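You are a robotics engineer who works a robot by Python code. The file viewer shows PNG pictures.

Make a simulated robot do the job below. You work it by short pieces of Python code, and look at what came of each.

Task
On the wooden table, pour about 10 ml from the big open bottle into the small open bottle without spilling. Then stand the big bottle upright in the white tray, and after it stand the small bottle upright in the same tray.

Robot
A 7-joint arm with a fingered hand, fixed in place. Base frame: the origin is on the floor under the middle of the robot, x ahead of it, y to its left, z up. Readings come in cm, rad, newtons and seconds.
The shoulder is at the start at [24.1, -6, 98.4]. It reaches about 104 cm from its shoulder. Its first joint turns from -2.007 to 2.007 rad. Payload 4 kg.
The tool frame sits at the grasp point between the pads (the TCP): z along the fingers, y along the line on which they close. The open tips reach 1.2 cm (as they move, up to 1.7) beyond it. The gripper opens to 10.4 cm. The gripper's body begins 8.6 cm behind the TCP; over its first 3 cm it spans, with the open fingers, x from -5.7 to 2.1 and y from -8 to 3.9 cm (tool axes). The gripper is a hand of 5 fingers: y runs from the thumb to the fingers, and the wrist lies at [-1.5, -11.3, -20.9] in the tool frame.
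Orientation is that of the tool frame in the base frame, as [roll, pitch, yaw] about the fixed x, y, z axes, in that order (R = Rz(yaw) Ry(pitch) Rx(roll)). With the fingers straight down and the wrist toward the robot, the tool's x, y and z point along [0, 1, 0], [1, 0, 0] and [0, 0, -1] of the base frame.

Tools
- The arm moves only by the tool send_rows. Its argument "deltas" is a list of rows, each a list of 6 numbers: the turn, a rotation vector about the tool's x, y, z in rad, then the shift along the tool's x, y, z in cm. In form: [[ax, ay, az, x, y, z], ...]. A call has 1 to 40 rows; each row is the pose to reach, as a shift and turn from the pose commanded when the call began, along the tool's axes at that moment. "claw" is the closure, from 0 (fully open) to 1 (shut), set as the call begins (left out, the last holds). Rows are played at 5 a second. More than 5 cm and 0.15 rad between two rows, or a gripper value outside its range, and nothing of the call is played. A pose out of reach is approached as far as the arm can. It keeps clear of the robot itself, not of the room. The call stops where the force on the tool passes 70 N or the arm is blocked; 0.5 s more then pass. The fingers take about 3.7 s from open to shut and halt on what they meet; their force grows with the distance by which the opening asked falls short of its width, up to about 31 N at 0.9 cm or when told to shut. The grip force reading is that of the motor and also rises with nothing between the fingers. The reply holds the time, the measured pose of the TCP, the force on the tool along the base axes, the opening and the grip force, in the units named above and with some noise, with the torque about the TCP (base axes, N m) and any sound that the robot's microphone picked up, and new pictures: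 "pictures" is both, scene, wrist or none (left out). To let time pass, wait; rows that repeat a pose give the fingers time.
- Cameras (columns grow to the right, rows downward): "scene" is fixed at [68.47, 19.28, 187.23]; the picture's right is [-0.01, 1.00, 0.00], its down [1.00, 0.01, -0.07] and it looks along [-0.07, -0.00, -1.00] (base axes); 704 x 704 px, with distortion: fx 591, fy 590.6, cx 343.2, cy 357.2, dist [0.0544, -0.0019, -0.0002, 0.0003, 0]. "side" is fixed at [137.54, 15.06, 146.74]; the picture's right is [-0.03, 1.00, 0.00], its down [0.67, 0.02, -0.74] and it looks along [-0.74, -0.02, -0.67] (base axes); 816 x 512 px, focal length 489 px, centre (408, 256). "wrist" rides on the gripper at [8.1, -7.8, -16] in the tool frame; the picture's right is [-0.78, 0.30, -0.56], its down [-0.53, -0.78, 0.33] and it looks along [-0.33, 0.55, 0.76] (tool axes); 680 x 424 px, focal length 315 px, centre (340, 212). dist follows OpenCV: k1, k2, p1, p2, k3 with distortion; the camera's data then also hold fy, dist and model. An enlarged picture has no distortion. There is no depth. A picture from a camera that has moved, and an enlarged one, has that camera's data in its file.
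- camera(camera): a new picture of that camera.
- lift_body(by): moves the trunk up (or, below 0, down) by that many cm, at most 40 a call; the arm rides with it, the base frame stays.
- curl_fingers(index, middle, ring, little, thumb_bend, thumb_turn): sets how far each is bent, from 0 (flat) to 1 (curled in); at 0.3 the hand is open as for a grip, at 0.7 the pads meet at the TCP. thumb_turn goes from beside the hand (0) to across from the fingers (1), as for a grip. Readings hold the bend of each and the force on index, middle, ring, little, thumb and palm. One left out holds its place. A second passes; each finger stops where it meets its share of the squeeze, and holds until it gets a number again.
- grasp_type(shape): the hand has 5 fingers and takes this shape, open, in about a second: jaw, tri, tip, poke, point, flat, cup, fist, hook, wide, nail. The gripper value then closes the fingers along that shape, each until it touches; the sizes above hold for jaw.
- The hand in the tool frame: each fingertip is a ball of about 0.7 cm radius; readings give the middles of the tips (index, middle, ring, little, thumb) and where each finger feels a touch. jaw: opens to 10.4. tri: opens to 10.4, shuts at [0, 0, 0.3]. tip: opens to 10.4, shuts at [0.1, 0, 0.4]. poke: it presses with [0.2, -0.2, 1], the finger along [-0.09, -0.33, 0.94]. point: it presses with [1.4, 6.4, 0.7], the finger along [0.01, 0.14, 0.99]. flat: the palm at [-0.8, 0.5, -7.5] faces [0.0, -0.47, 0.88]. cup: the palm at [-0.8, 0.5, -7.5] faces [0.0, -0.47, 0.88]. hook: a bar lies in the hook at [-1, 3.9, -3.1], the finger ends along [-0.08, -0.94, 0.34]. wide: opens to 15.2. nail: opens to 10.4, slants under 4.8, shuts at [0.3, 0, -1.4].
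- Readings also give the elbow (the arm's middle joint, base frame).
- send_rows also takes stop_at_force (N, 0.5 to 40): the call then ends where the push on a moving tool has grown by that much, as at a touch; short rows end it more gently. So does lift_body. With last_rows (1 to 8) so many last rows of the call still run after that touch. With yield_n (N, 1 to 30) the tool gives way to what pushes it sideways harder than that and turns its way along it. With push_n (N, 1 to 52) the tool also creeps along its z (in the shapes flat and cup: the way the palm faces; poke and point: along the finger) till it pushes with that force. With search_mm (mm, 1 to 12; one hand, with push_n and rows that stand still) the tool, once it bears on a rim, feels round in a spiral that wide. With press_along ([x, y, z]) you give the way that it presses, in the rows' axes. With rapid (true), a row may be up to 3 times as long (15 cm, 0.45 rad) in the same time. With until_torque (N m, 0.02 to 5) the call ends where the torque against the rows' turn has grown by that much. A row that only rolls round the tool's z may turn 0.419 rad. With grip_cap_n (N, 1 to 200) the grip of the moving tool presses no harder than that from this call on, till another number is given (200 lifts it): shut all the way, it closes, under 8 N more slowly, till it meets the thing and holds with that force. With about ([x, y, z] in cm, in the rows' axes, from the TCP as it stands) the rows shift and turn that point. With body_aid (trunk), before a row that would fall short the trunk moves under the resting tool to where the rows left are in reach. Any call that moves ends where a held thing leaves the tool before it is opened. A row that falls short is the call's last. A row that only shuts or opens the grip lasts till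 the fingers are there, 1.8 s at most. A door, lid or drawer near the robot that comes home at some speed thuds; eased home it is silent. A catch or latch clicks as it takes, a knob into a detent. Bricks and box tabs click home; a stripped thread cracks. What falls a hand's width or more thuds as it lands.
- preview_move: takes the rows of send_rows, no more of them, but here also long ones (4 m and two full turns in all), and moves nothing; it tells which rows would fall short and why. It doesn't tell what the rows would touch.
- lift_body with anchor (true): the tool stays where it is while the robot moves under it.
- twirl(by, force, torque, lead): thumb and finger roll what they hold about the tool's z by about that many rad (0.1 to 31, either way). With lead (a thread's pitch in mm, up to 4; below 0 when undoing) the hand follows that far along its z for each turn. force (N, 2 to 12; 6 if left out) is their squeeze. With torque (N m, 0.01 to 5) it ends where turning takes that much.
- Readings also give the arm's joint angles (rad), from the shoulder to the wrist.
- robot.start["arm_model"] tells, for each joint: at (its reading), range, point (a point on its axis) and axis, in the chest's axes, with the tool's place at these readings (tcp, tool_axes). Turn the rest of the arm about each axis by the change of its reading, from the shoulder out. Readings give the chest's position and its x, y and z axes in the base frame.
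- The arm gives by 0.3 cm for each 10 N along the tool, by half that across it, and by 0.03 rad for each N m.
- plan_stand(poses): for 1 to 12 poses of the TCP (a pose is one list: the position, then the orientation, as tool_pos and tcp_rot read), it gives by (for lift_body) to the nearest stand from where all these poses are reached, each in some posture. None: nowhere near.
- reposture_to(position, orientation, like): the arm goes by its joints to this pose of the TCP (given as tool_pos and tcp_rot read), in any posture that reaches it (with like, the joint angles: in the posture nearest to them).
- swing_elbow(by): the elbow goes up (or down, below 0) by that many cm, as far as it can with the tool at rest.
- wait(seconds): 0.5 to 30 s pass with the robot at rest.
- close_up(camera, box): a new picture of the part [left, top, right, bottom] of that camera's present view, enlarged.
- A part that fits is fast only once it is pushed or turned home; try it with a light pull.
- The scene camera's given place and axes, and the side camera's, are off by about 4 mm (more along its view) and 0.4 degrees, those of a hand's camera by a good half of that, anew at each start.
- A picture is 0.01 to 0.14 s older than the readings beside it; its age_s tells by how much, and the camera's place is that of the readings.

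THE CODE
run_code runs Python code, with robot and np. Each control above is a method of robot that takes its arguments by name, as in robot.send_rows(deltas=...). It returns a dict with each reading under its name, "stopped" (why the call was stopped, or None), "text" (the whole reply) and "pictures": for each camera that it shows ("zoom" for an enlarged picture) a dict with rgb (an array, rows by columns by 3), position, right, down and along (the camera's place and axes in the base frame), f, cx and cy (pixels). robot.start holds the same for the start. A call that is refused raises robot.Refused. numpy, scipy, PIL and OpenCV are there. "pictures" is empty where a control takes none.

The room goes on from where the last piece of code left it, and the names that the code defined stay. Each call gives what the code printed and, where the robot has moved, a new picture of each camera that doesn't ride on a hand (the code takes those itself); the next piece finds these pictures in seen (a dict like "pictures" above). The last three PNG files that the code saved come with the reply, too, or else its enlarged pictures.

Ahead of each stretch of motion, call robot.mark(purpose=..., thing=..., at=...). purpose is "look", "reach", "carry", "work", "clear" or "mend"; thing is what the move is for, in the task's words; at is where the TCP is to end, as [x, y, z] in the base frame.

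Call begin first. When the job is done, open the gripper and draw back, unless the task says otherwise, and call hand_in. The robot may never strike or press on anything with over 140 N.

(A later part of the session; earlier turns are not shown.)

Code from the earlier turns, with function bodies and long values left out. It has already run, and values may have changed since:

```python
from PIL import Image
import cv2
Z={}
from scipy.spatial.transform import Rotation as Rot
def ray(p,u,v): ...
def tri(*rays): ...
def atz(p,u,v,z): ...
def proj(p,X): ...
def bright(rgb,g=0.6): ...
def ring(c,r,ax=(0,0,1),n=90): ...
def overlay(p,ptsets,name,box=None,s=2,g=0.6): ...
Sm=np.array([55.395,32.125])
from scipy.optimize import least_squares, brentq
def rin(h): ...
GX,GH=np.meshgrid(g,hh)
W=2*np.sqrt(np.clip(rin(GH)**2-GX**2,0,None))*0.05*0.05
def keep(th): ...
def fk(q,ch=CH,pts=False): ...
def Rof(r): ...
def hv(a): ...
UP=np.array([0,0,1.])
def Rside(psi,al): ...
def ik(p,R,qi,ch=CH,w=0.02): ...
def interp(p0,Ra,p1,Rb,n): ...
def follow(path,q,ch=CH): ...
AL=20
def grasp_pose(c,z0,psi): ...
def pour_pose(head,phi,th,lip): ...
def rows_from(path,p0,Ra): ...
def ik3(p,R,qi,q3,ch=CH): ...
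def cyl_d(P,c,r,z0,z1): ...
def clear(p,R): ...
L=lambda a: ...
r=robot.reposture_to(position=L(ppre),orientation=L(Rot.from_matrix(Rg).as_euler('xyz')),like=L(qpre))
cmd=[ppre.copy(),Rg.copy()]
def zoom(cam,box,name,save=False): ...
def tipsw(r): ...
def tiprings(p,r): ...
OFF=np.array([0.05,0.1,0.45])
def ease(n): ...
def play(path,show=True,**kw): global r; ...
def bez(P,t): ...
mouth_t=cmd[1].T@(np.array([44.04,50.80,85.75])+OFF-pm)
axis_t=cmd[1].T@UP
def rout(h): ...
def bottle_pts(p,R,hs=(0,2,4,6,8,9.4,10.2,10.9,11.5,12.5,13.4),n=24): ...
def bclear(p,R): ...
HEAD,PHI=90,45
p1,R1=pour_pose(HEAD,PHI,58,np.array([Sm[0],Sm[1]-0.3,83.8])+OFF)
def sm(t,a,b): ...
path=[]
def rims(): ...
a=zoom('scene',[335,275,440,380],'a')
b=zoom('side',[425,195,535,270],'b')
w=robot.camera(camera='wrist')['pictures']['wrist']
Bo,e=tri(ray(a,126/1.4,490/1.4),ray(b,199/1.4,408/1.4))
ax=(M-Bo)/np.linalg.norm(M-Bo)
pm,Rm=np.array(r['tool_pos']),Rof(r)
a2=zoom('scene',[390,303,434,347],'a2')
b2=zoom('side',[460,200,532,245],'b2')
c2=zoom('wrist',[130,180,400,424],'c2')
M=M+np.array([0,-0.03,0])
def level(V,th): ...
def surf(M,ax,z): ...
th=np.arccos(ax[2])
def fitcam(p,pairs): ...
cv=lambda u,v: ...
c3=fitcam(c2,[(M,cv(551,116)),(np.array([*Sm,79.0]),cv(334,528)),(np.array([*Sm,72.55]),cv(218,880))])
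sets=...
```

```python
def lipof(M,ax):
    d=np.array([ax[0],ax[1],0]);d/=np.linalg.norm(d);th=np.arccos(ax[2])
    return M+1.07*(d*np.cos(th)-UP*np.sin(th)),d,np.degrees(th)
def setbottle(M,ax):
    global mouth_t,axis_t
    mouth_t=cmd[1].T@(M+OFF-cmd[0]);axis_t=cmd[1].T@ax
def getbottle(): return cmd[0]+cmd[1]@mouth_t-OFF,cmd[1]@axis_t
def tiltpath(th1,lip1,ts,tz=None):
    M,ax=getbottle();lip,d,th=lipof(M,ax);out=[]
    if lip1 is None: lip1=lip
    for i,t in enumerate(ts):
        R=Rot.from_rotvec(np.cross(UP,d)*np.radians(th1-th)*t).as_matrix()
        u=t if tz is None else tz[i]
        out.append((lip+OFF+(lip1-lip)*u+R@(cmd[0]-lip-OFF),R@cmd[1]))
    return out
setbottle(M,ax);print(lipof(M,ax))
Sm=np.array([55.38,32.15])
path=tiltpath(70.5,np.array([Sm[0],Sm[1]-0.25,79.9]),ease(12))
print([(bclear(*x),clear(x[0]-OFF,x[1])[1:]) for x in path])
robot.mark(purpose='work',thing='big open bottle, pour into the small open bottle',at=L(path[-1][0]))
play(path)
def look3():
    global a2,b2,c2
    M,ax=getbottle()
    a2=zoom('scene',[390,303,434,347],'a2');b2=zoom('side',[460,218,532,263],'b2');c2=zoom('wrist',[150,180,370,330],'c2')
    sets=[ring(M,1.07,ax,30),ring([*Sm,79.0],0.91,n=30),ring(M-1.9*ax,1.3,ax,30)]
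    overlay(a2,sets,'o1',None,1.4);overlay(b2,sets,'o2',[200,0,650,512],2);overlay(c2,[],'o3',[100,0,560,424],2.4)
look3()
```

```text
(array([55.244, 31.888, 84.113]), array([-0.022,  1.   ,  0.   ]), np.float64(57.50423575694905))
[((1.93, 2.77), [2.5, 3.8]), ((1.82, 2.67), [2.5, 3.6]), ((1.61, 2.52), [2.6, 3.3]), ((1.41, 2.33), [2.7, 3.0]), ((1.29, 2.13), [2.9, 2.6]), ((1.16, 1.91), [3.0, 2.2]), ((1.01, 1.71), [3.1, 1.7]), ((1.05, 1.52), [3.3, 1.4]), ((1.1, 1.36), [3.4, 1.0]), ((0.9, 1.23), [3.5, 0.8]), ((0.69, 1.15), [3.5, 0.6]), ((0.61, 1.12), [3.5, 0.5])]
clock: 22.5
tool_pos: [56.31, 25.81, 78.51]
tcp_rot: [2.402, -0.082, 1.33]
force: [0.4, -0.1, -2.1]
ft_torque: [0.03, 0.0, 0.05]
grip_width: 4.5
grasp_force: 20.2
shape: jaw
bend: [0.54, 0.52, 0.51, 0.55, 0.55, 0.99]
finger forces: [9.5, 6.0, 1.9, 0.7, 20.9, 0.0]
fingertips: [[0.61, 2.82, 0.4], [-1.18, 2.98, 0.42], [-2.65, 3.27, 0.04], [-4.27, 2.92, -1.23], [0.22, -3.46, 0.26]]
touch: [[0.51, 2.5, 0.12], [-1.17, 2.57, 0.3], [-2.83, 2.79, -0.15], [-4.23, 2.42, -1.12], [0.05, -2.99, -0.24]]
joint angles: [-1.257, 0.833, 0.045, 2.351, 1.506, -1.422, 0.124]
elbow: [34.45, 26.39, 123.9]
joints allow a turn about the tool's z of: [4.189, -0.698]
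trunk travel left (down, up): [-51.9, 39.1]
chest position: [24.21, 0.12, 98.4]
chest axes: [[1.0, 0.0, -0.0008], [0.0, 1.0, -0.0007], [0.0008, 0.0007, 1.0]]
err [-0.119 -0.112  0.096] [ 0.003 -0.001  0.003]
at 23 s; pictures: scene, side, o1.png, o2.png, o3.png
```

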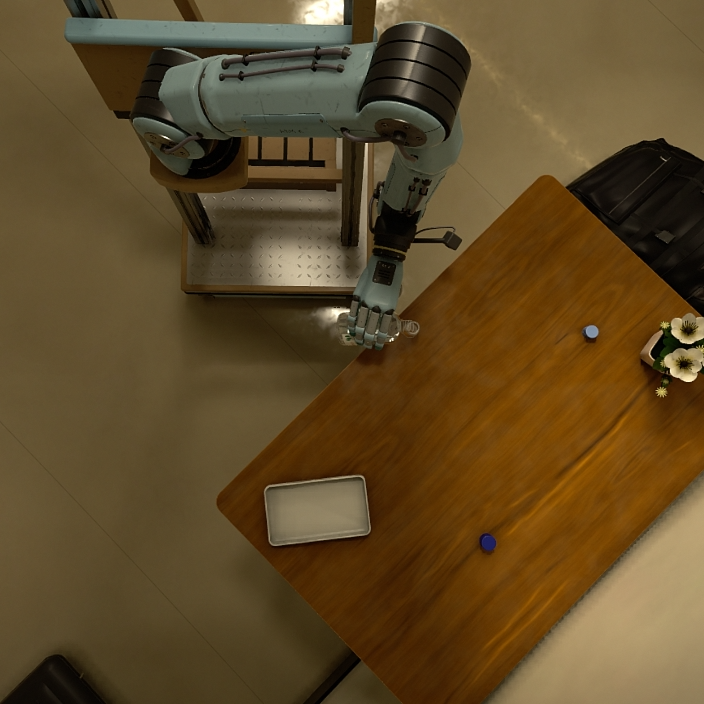

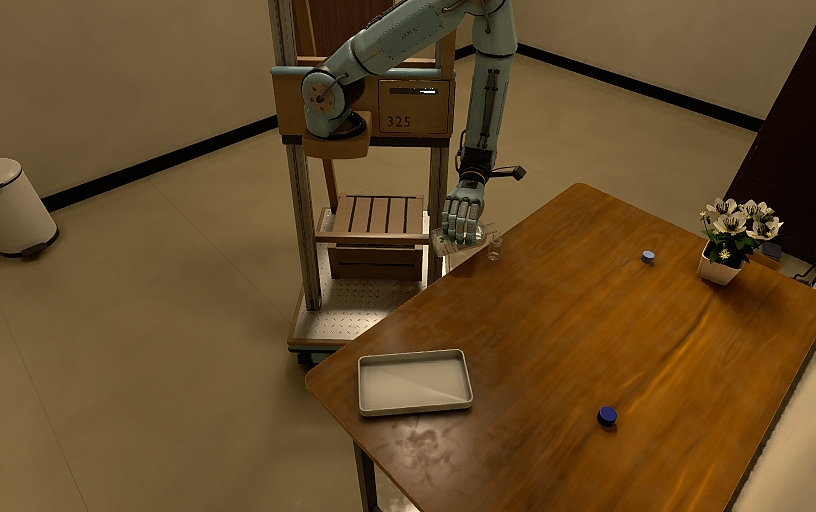

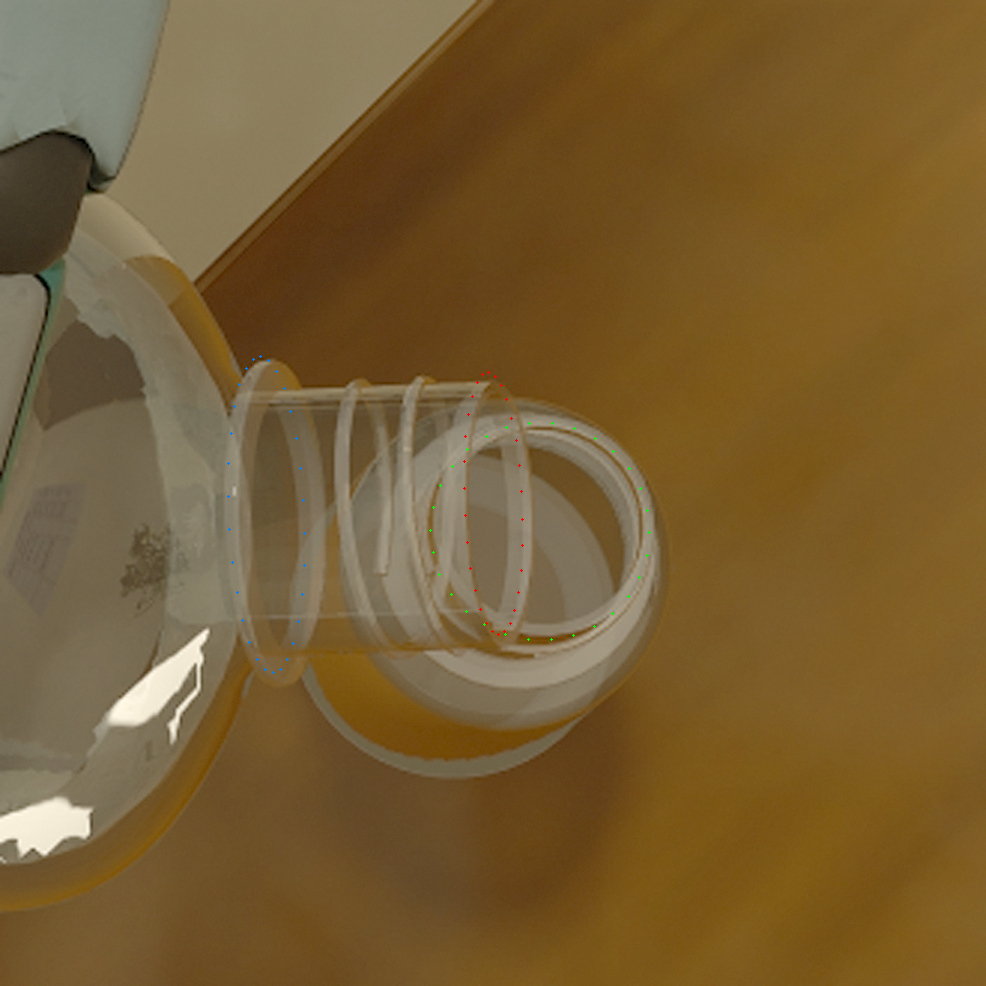

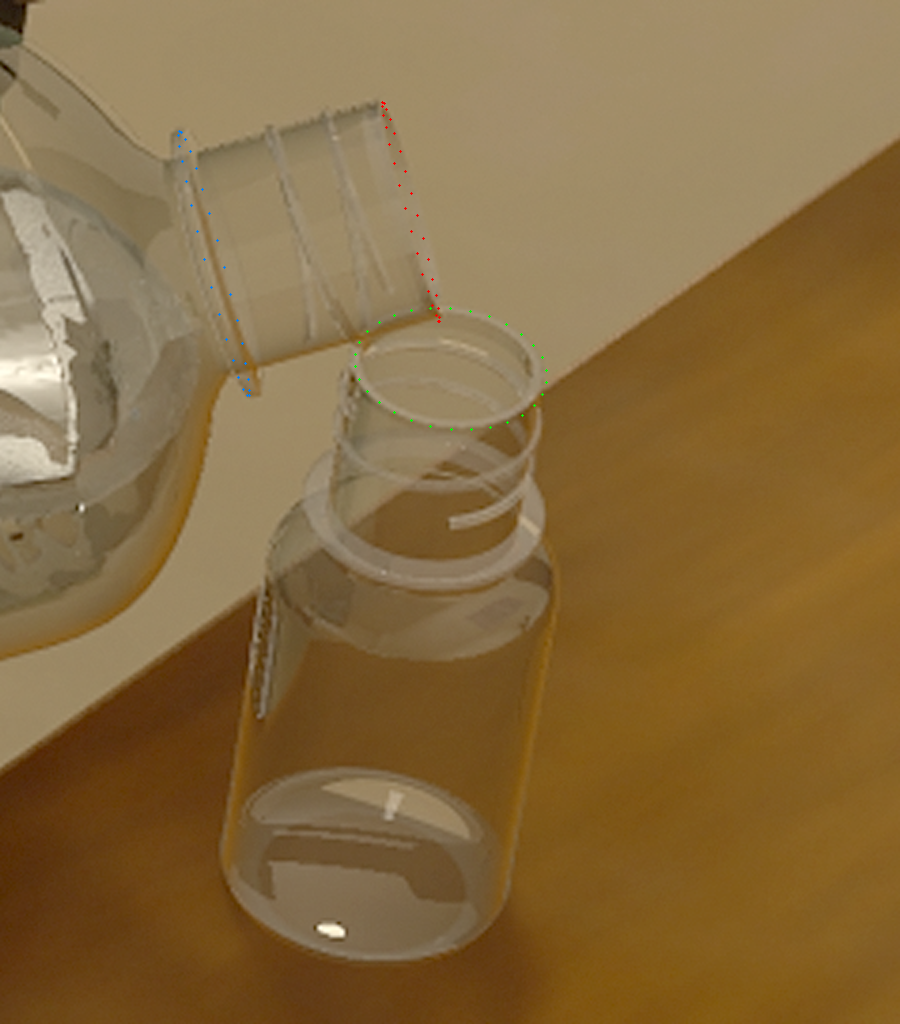

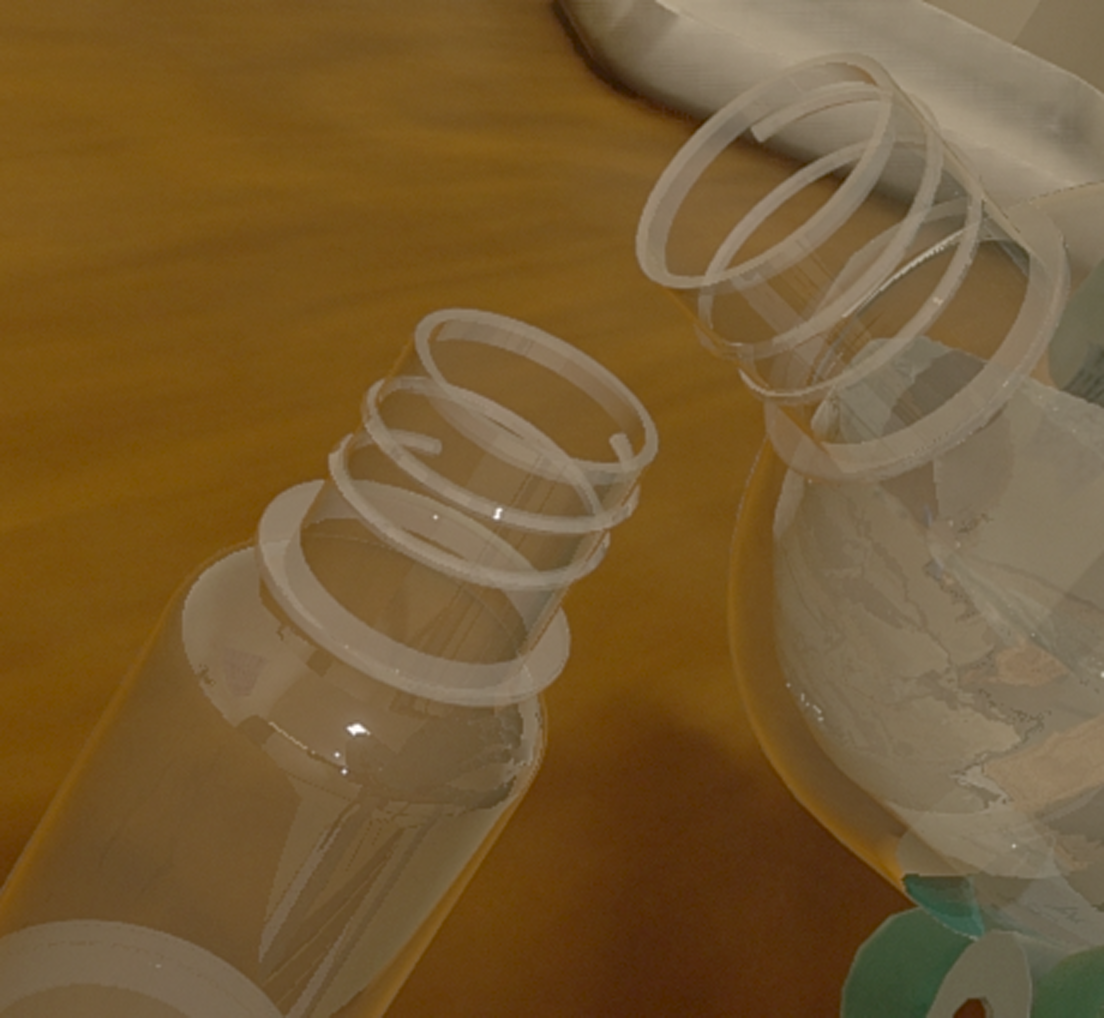

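```python
M,e=tri(ray(a2,494/1.4,514/1.4),ray(b2,407/2+200,208/2));print(M,e,getbottle()[0])
Ms,e=tri(ray(a2,542/1.4,529/1.4),ray(b2,449/2+200,367/2));print(Ms,e)
setbottle(M,getbottle()[1]);print(lipof(*getbottle()))
LIP=np.array([Ms[0],Ms[1]-0.2,79.55])
path=tiltpath(73.5,LIP,ease(7))
print([bclear(*x) for x in path])
play(path)
look3()
```

```text
[55.498 31.51  81.039] [0.025, 0.025] [55.388 31.543 80.909]
[55.371 32.157 79.001] [0.014, 0.014]
(array([55.49 , 31.867, 80.03 ]), array([-0.022,  1.   ,  0.   ]), np.float64(70.5))
[(0.72, 1.25), (0.66, 1.28), (0.57, 1.3), (0.48, 1.34), (0.39, 1.37), (0.33, 1.39), (0.3, 1.4)]
clock: 24.8
tool_pos: [56.29, 25.96, 78.3]
tcp_rot: [2.39, -0.029, 1.328]
force: [0.8, 0.2, -2.6]
ft_torque: [0.06, -0.01, -0.03]
grip_width: 4.5
grasp_force: 19.8
shape: jaw
bend: [0.54, 0.52, 0.51, 0.55, 0.55, 0.99]
finger forces: [9.6, 6.0, 2.0, 0.8, 20.9, 0.0]
fingertips: [[0.61, 2.82, 0.4], [-1.18, 2.98, 0.42], [-2.65, 3.27, 0.04], [-4.27, 2.92, -1.23], [0.22, -3.46, 0.26]]
touch: [[0.48, 2.48, 0.05], [-1.21, 2.52, 0.35], [-2.77, 2.76, -0.07], [-4.14, 2.44, -1.08], [0.15, -3.04, -0.26]]
joint angles: [-1.262, 0.845, 0.045, 2.335, 1.525, -1.433, 0.066]
elbow: [34.54, 26.9, 123.5]
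joints allow a turn about the tool's z of: [4.189, -0.698]
trunk travel left (down, up): [-51.9, 39.1]
chest position: [24.21, 0.12, 98.4]
chest axes: [[1.0, 0.0, -0.0008], [0.0, 1.0, -0.0007], [0.0008, 0.0007, 1.0]]
err [-0.021  0.048  0.046] [0.001 0.002 0.001]
at 25 s; pictures: scene, side, o1.png, o2.png, o3.png
```

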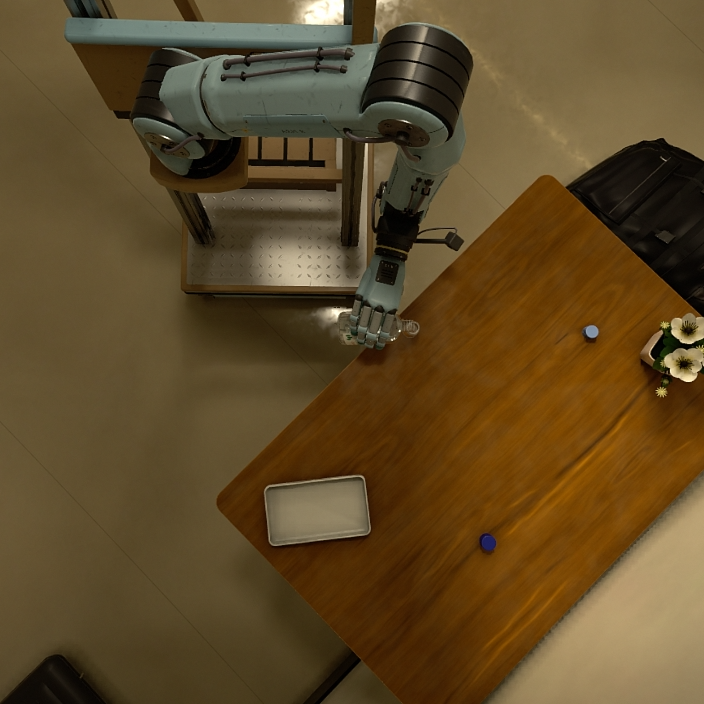

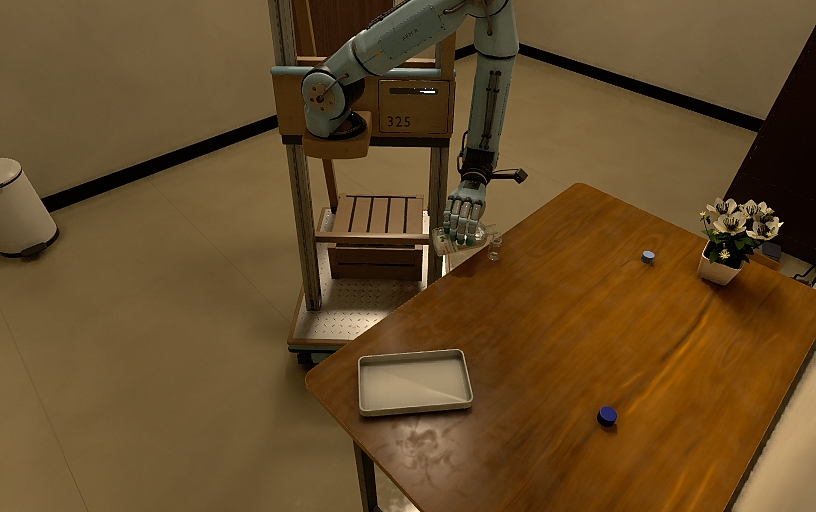

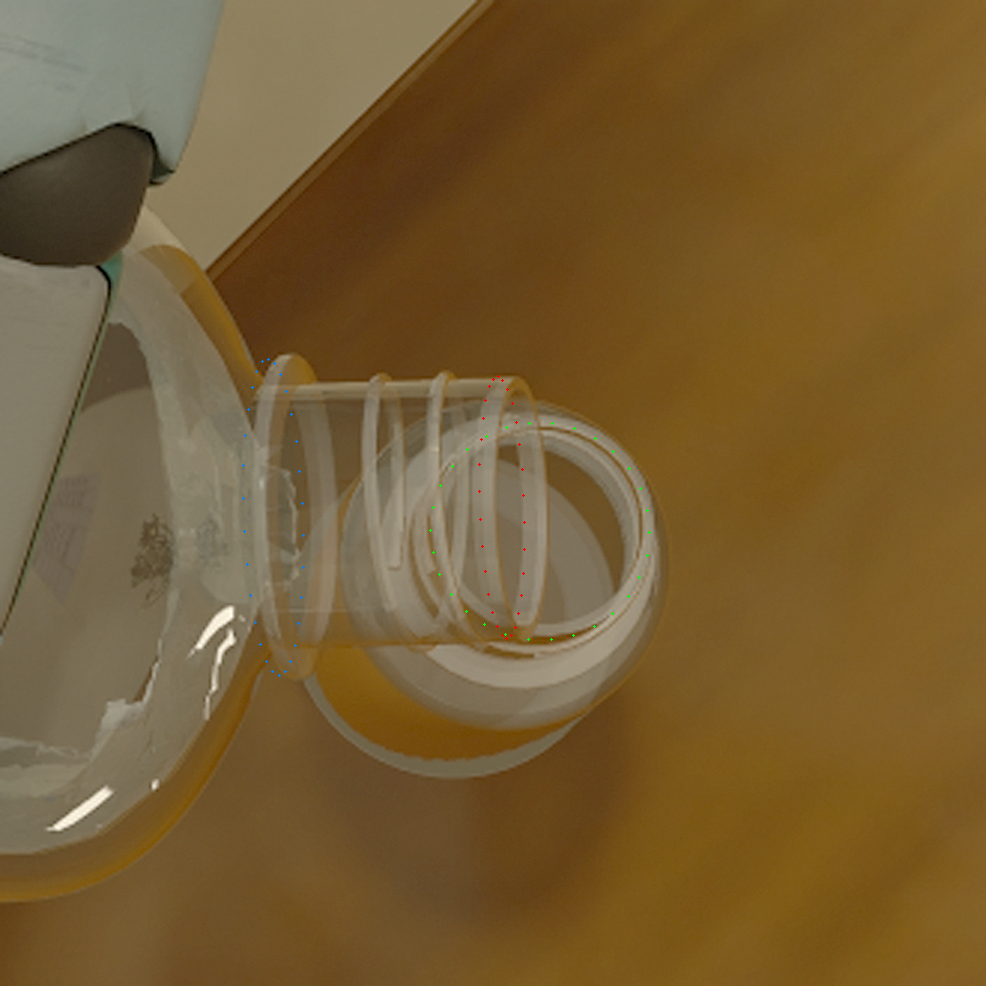

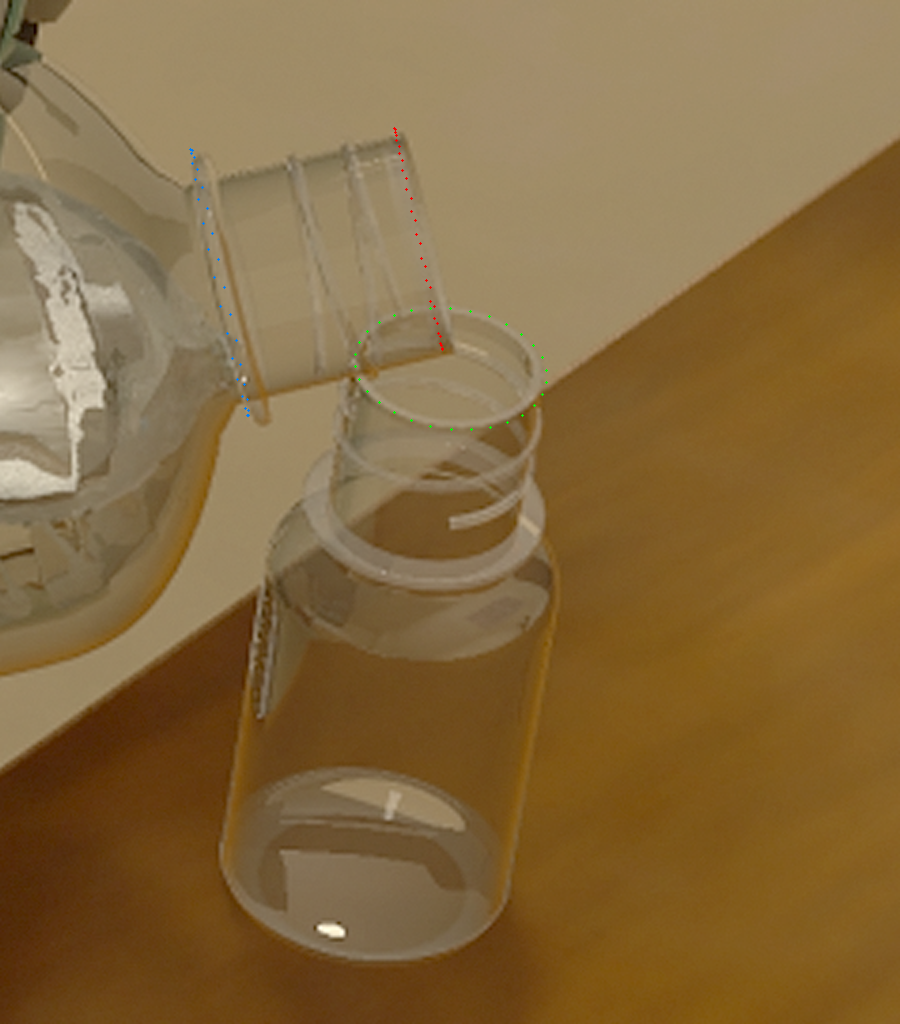

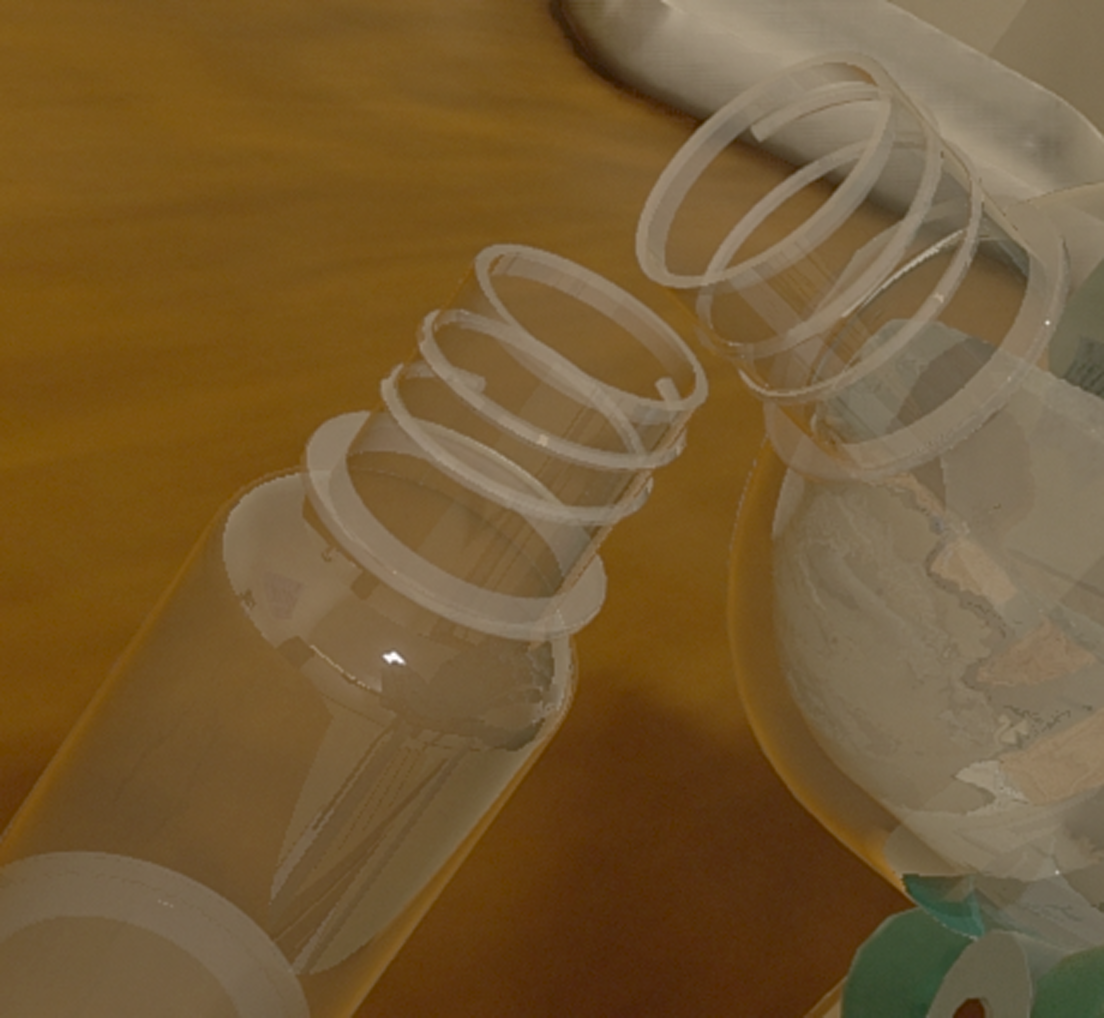

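```python
import time
from scipy.ndimage import map_coordinates,gaussian_filter
SB=[460,218,532,263]
def shot():
    rr=robot.close_up(camera='side',box=SB);return rr['pictures']['zoom'],rr.get('clock')
refs=[shot() for _ in range(3)];print([x[1] for x in refs])
ref=np.mean([x[0]['rgb'].astype(float) for x in refs],0);pref=refs[0][0]
print('noise',np.std(refs[0][0]['rgb'].astype(float)-refs[1][0]['rgb']))
Sc=np.array([55.38,32.135])
far=Sc-np.array(pref['position'])[:2];fa=np.arctan2(far[1],far[0])
angs=fa+np.radians(np.r_[np.arange(-55,-11,2),np.arange(12,56,2)])
ZS=np.arange(72.8,76.4,0.03)
def arc(z): return proj(pref,np.c_[Sc[0]+1.27*np.cos(angs),Sc[1]+1.27*np.sin(angs),np.full(len(angs),z)])
AIN=np.array([arc(z-0.12) for z in ZS]);AOUT=np.array([arc(z+0.12) for z in ZS])
bodymask=np.zeros(ref.shape[:2],np.uint8)
cv2.fillConvexPoly(bodymask,cv2.convexHull(np.vstack([proj(pref,ring([*Sc,z],0.9)) for z in (74.7,77.0)]).astype(np.int32)),1)
def gauge(p):
    im=p['rgb'].astype(np.float32)
    k=ref[300:500,520:700].mean((0,1))/im[300:500,520:700].mean((0,1))
    D=cv2.GaussianBlur((im[...,2]*k[:2].mean()-ref[...,2]).astype(np.float32),(0,0),1.5)
    f=lambda A:map_coordinates(D,[A[...,1],A[...,0]],order=1)
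    sc=np.median(f(AIN)-f(AOUT),1);i=np.argmax(np.convolve(sc,np.ones(5)/5,'same'))
    return float(ZS[i]),float(sc[i]),int((np.abs(D)[bodymask>0]>6).sum())
t0=time.time();print(gauge(shot()[0]),time.time()-t0)
t0=time.time();print(gauge(pref),time.time()-t0,bodymask.sum())
im=Z['side_big2']['rgb'];print('surface',im[235:250,400:440].mean((0,1)),'body',im[300:320,380:420].mean((0,1)),'empty',ref[345:365,380:420].mean((0,1)))
wref=zoom('wrist',[130,215,310,350],'wref')
overlay(wref,[],'o1',None,1.8)
overlay(pref,[arc(z) for z in (72.8,73.5,74.45)],'o2',[200,0,650,512],2)
b=zoom('side',[425,205,535,275],'b');overlay(b,[],'o3',None,1.5)
```

```text
[None, None, None]
noise 1.1232718862888305
(75.95000000000012, 0.254277765750885, 0) 0.6142923831939697
(73.31000000000002, 0.16073408722877502, 0) 0.009772777557373047 13095
surface [85.265 67.82  43.573] body [88.884 53.384 10.791] empty [62.682 32.914  6.416]
Traceback (most recent call last):
  File "code20", line 30, in <module>
    overlay(pref,[arc(z) for z in (72.8,73.5,74.45)],'o2',[200,0,650,512],2)
    ~~~~~~~^^^^^^^^^^^^^^^^^^^^^^^^^^^^^^^^^^^^^^^^^^^^^^^^^^^^^^^^^^^^^^^^^
  File "code5", line 17, in overlay
    for u,v in proj(p,P):
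               ~~~~^^^^^
  File "code3", line 20, in proj
    X=np.atleast_2d(X)-np.array(p['position'])
      ~~~~~~~~~~~~~~~~^~~~~~~~~~~~~~~~~~~~~~~~
ValueError: operands could not be broadcast together with shapes (44,2) (3,)
at 25 s; pictures: o1.png
```

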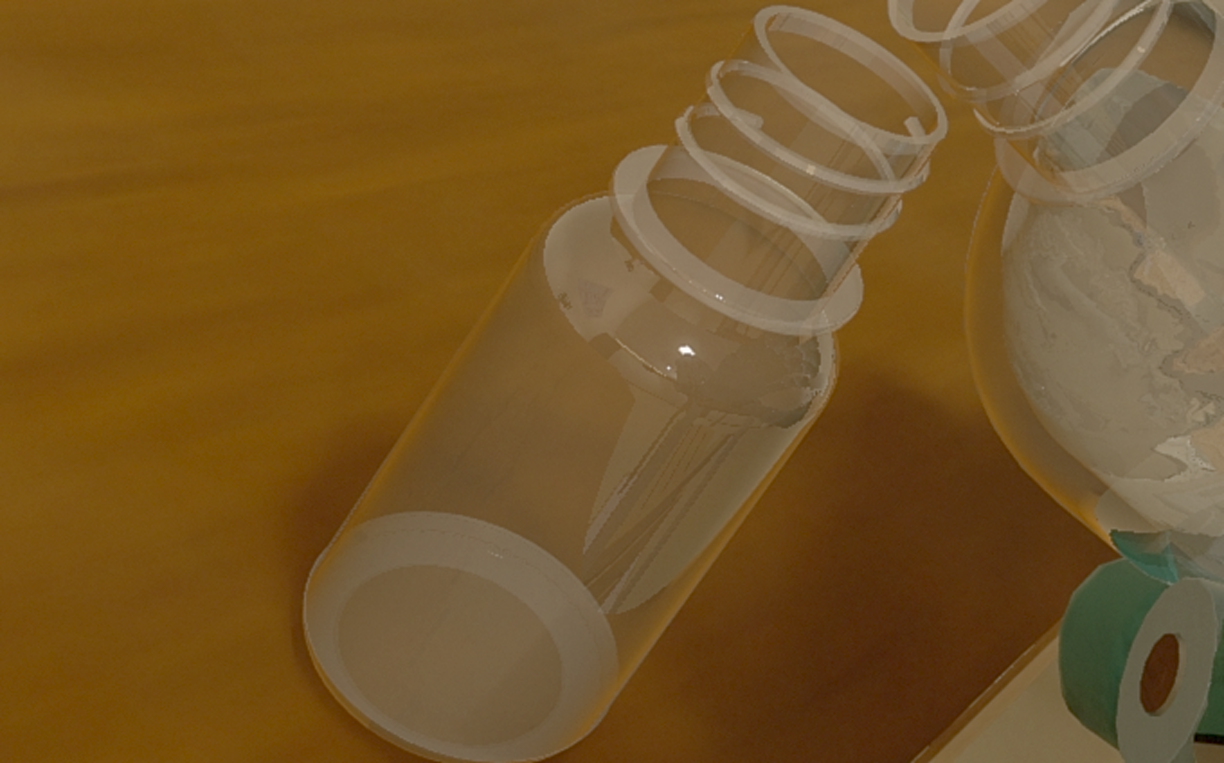

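```python
ZB=72.55;AREA=np.pi*1.31**2
frames=[]
def meas(tag=''):
    p=shot()[0];z,sc,n=gauge(p);v=(z-ZB)*AREA if sc>5 else 0.0
    frames.append((p,r['clock'],v));print(tag,'t',r['clock'],'tilt %.2f'%lipof(*getbottle())[2],'z %.2f sc %.1f n %d V %.1f'%(z,sc,n,v));return v,n
def strip(fr,name,box=(280,40,500,500),cols=6):
    ims=[]
    for p,t,v in fr:
        im=bright(p['rgb'])[box[1]:box[3],box[0]:box[2]].copy();cv2.putText(im,'%.1fs %.1f'%(t,v),(3,15),0,0.5,(0,0,255),1);ims.append(im)
    while len(ims)%cols and len(ims)>cols: ims.append(np.zeros_like(ims[0]))
    Image.fromarray(np.vstack([np.hstack(ims[i:i+cols]) for i in range(0,len(ims),cols)])).save(name+'.png')
def tiltback(d=5):
    lip,_,th=lipof(*getbottle())
    play(tiltpath(th-d,lip+[0,0,0.03*d],[0.4,0.8,1.0]),show=False)
LIP=np.array([Ms[0],Ms[1]-0.3,79.53])
play(tiltpath(75.5,LIP,np.linspace(0,1,8)[1:]))
v,n=meas()
if v>0: tiltback(3);meas('back')
look3()
```

```text
clock: 27.2
tool_pos: [56.36, 25.72, 78.49]
tcp_rot: [2.382, 0.007, 1.326]
force: [0.3, -0.5, -2.8]
ft_torque: [0.03, 0.01, -0.01]
grip_width: 4.5
grasp_force: 19.3
shape: jaw
bend: [0.54, 0.52, 0.51, 0.55, 0.55, 0.99]
finger forces: [9.6, 6.0, 1.9, 0.7, 20.9, 0.0]
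fingertips: [[0.61, 2.82, 0.4], [-1.18, 2.98, 0.42], [-2.65, 3.27, 0.04], [-4.27, 2.92, -1.23], [0.22, -3.46, 0.26]]
touch: [[0.49, 2.48, 0.09], [-1.23, 2.51, 0.28], [-2.81, 2.86, -0.15], [-4.22, 2.45, -1.11], [0.07, -3.01, -0.26]]
joint angles: [-1.262, 0.841, 0.042, 2.334, 1.529, -1.438, 0.026]
elbow: [34.51, 26.5, 123.46]
joints allow a turn about the tool's z of: [4.189, -0.698]
trunk travel left (down, up): [-51.9, 39.1]
chest position: [24.21, 0.12, 98.4]
chest axes: [[1.0, 0.0, -0.0008], [0.0, 1.0, -0.0007], [0.0008, 0.0007, 1.0]]
err [ 0.048 -0.034  0.04 ] [-0.001  0.003 -0.002]
 t 27.2 tilt 75.50 z 72.89 sc 0.3 n 0 V 0.0
at 28 s; pictures: scene, side, o1.png, o2.png, o3.png
```

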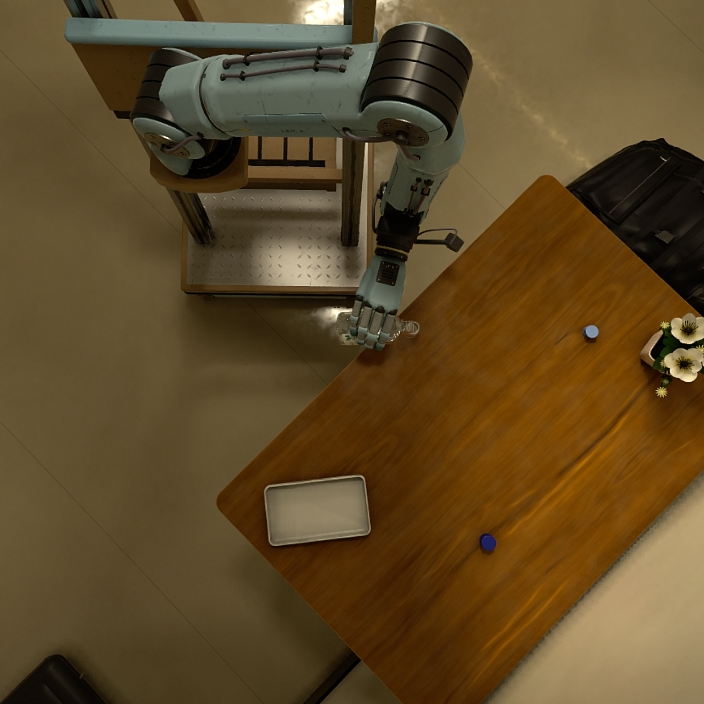

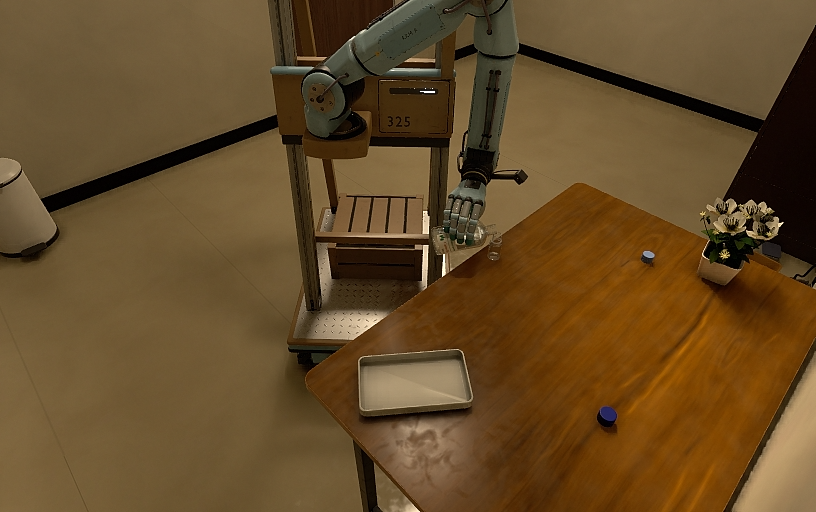

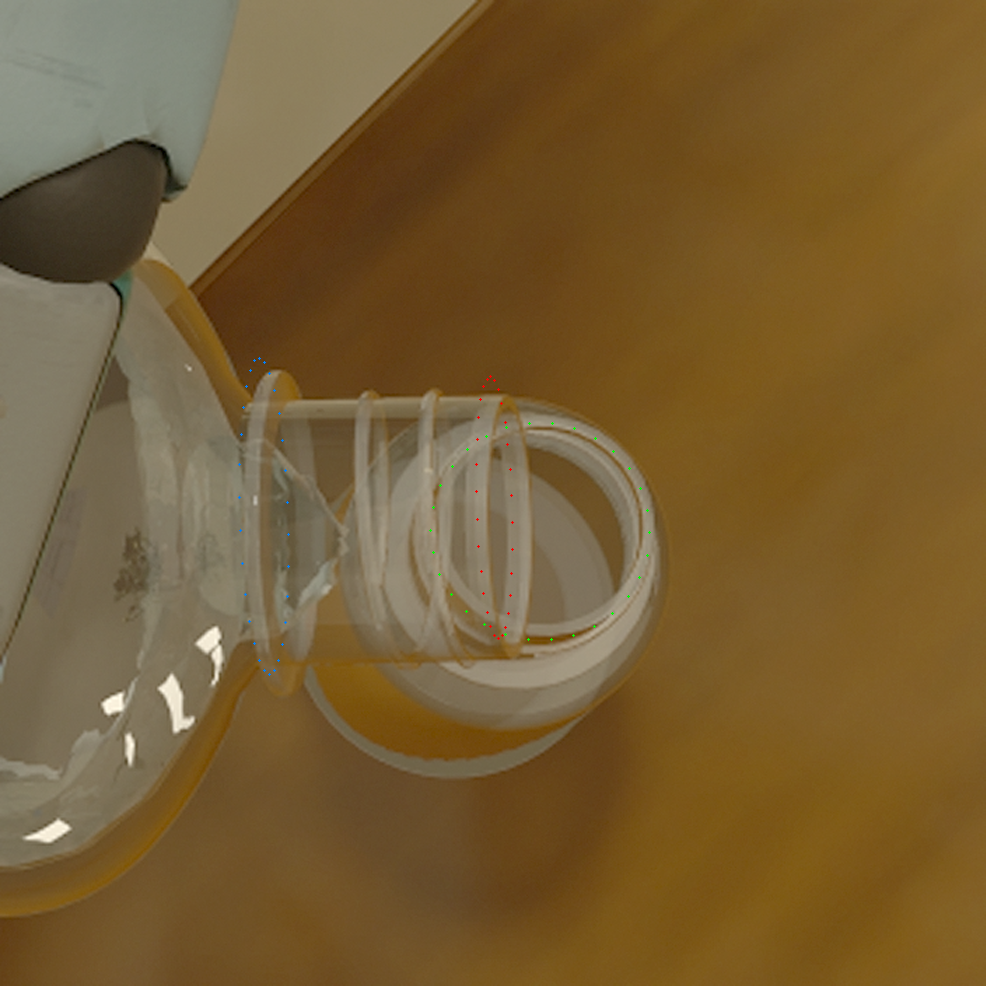

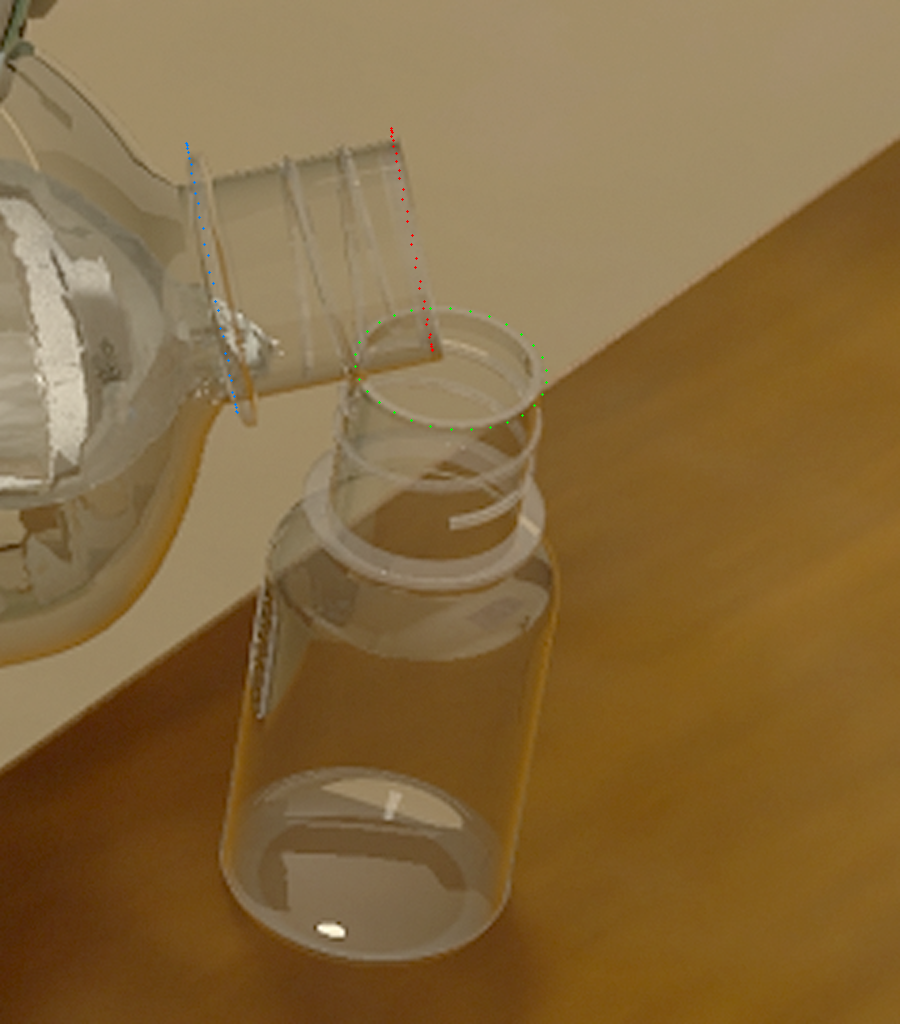

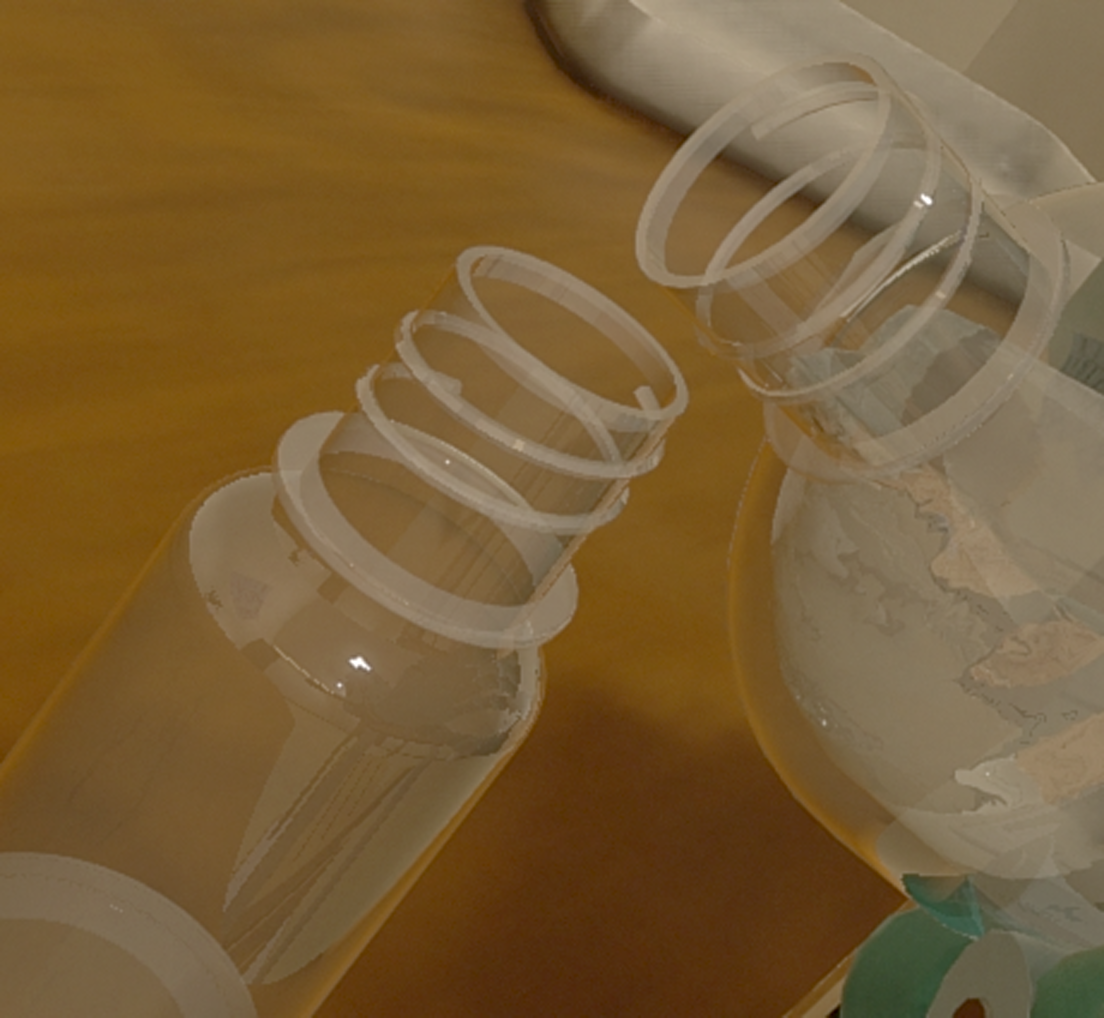

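```python
LIP=np.array([Ms[0]-0.12,Ms[1]-0.29,79.47])
play(tiltpath(77.3,LIP,np.linspace(0,1,8)[1:]),show=False);print(np.array(r['tool_pos'])-cmd[0])
v,n=meas()
if v>0: tiltback(3);meas('back')
look3()
```

```text
[0.077 0.131 0.154]
 t 29.6 tilt 77.30 z 73.94 sc 0.5 n 1296 V 0.0
at 31 s; pictures: scene, side, o1.png, o2.png, o3.png
```

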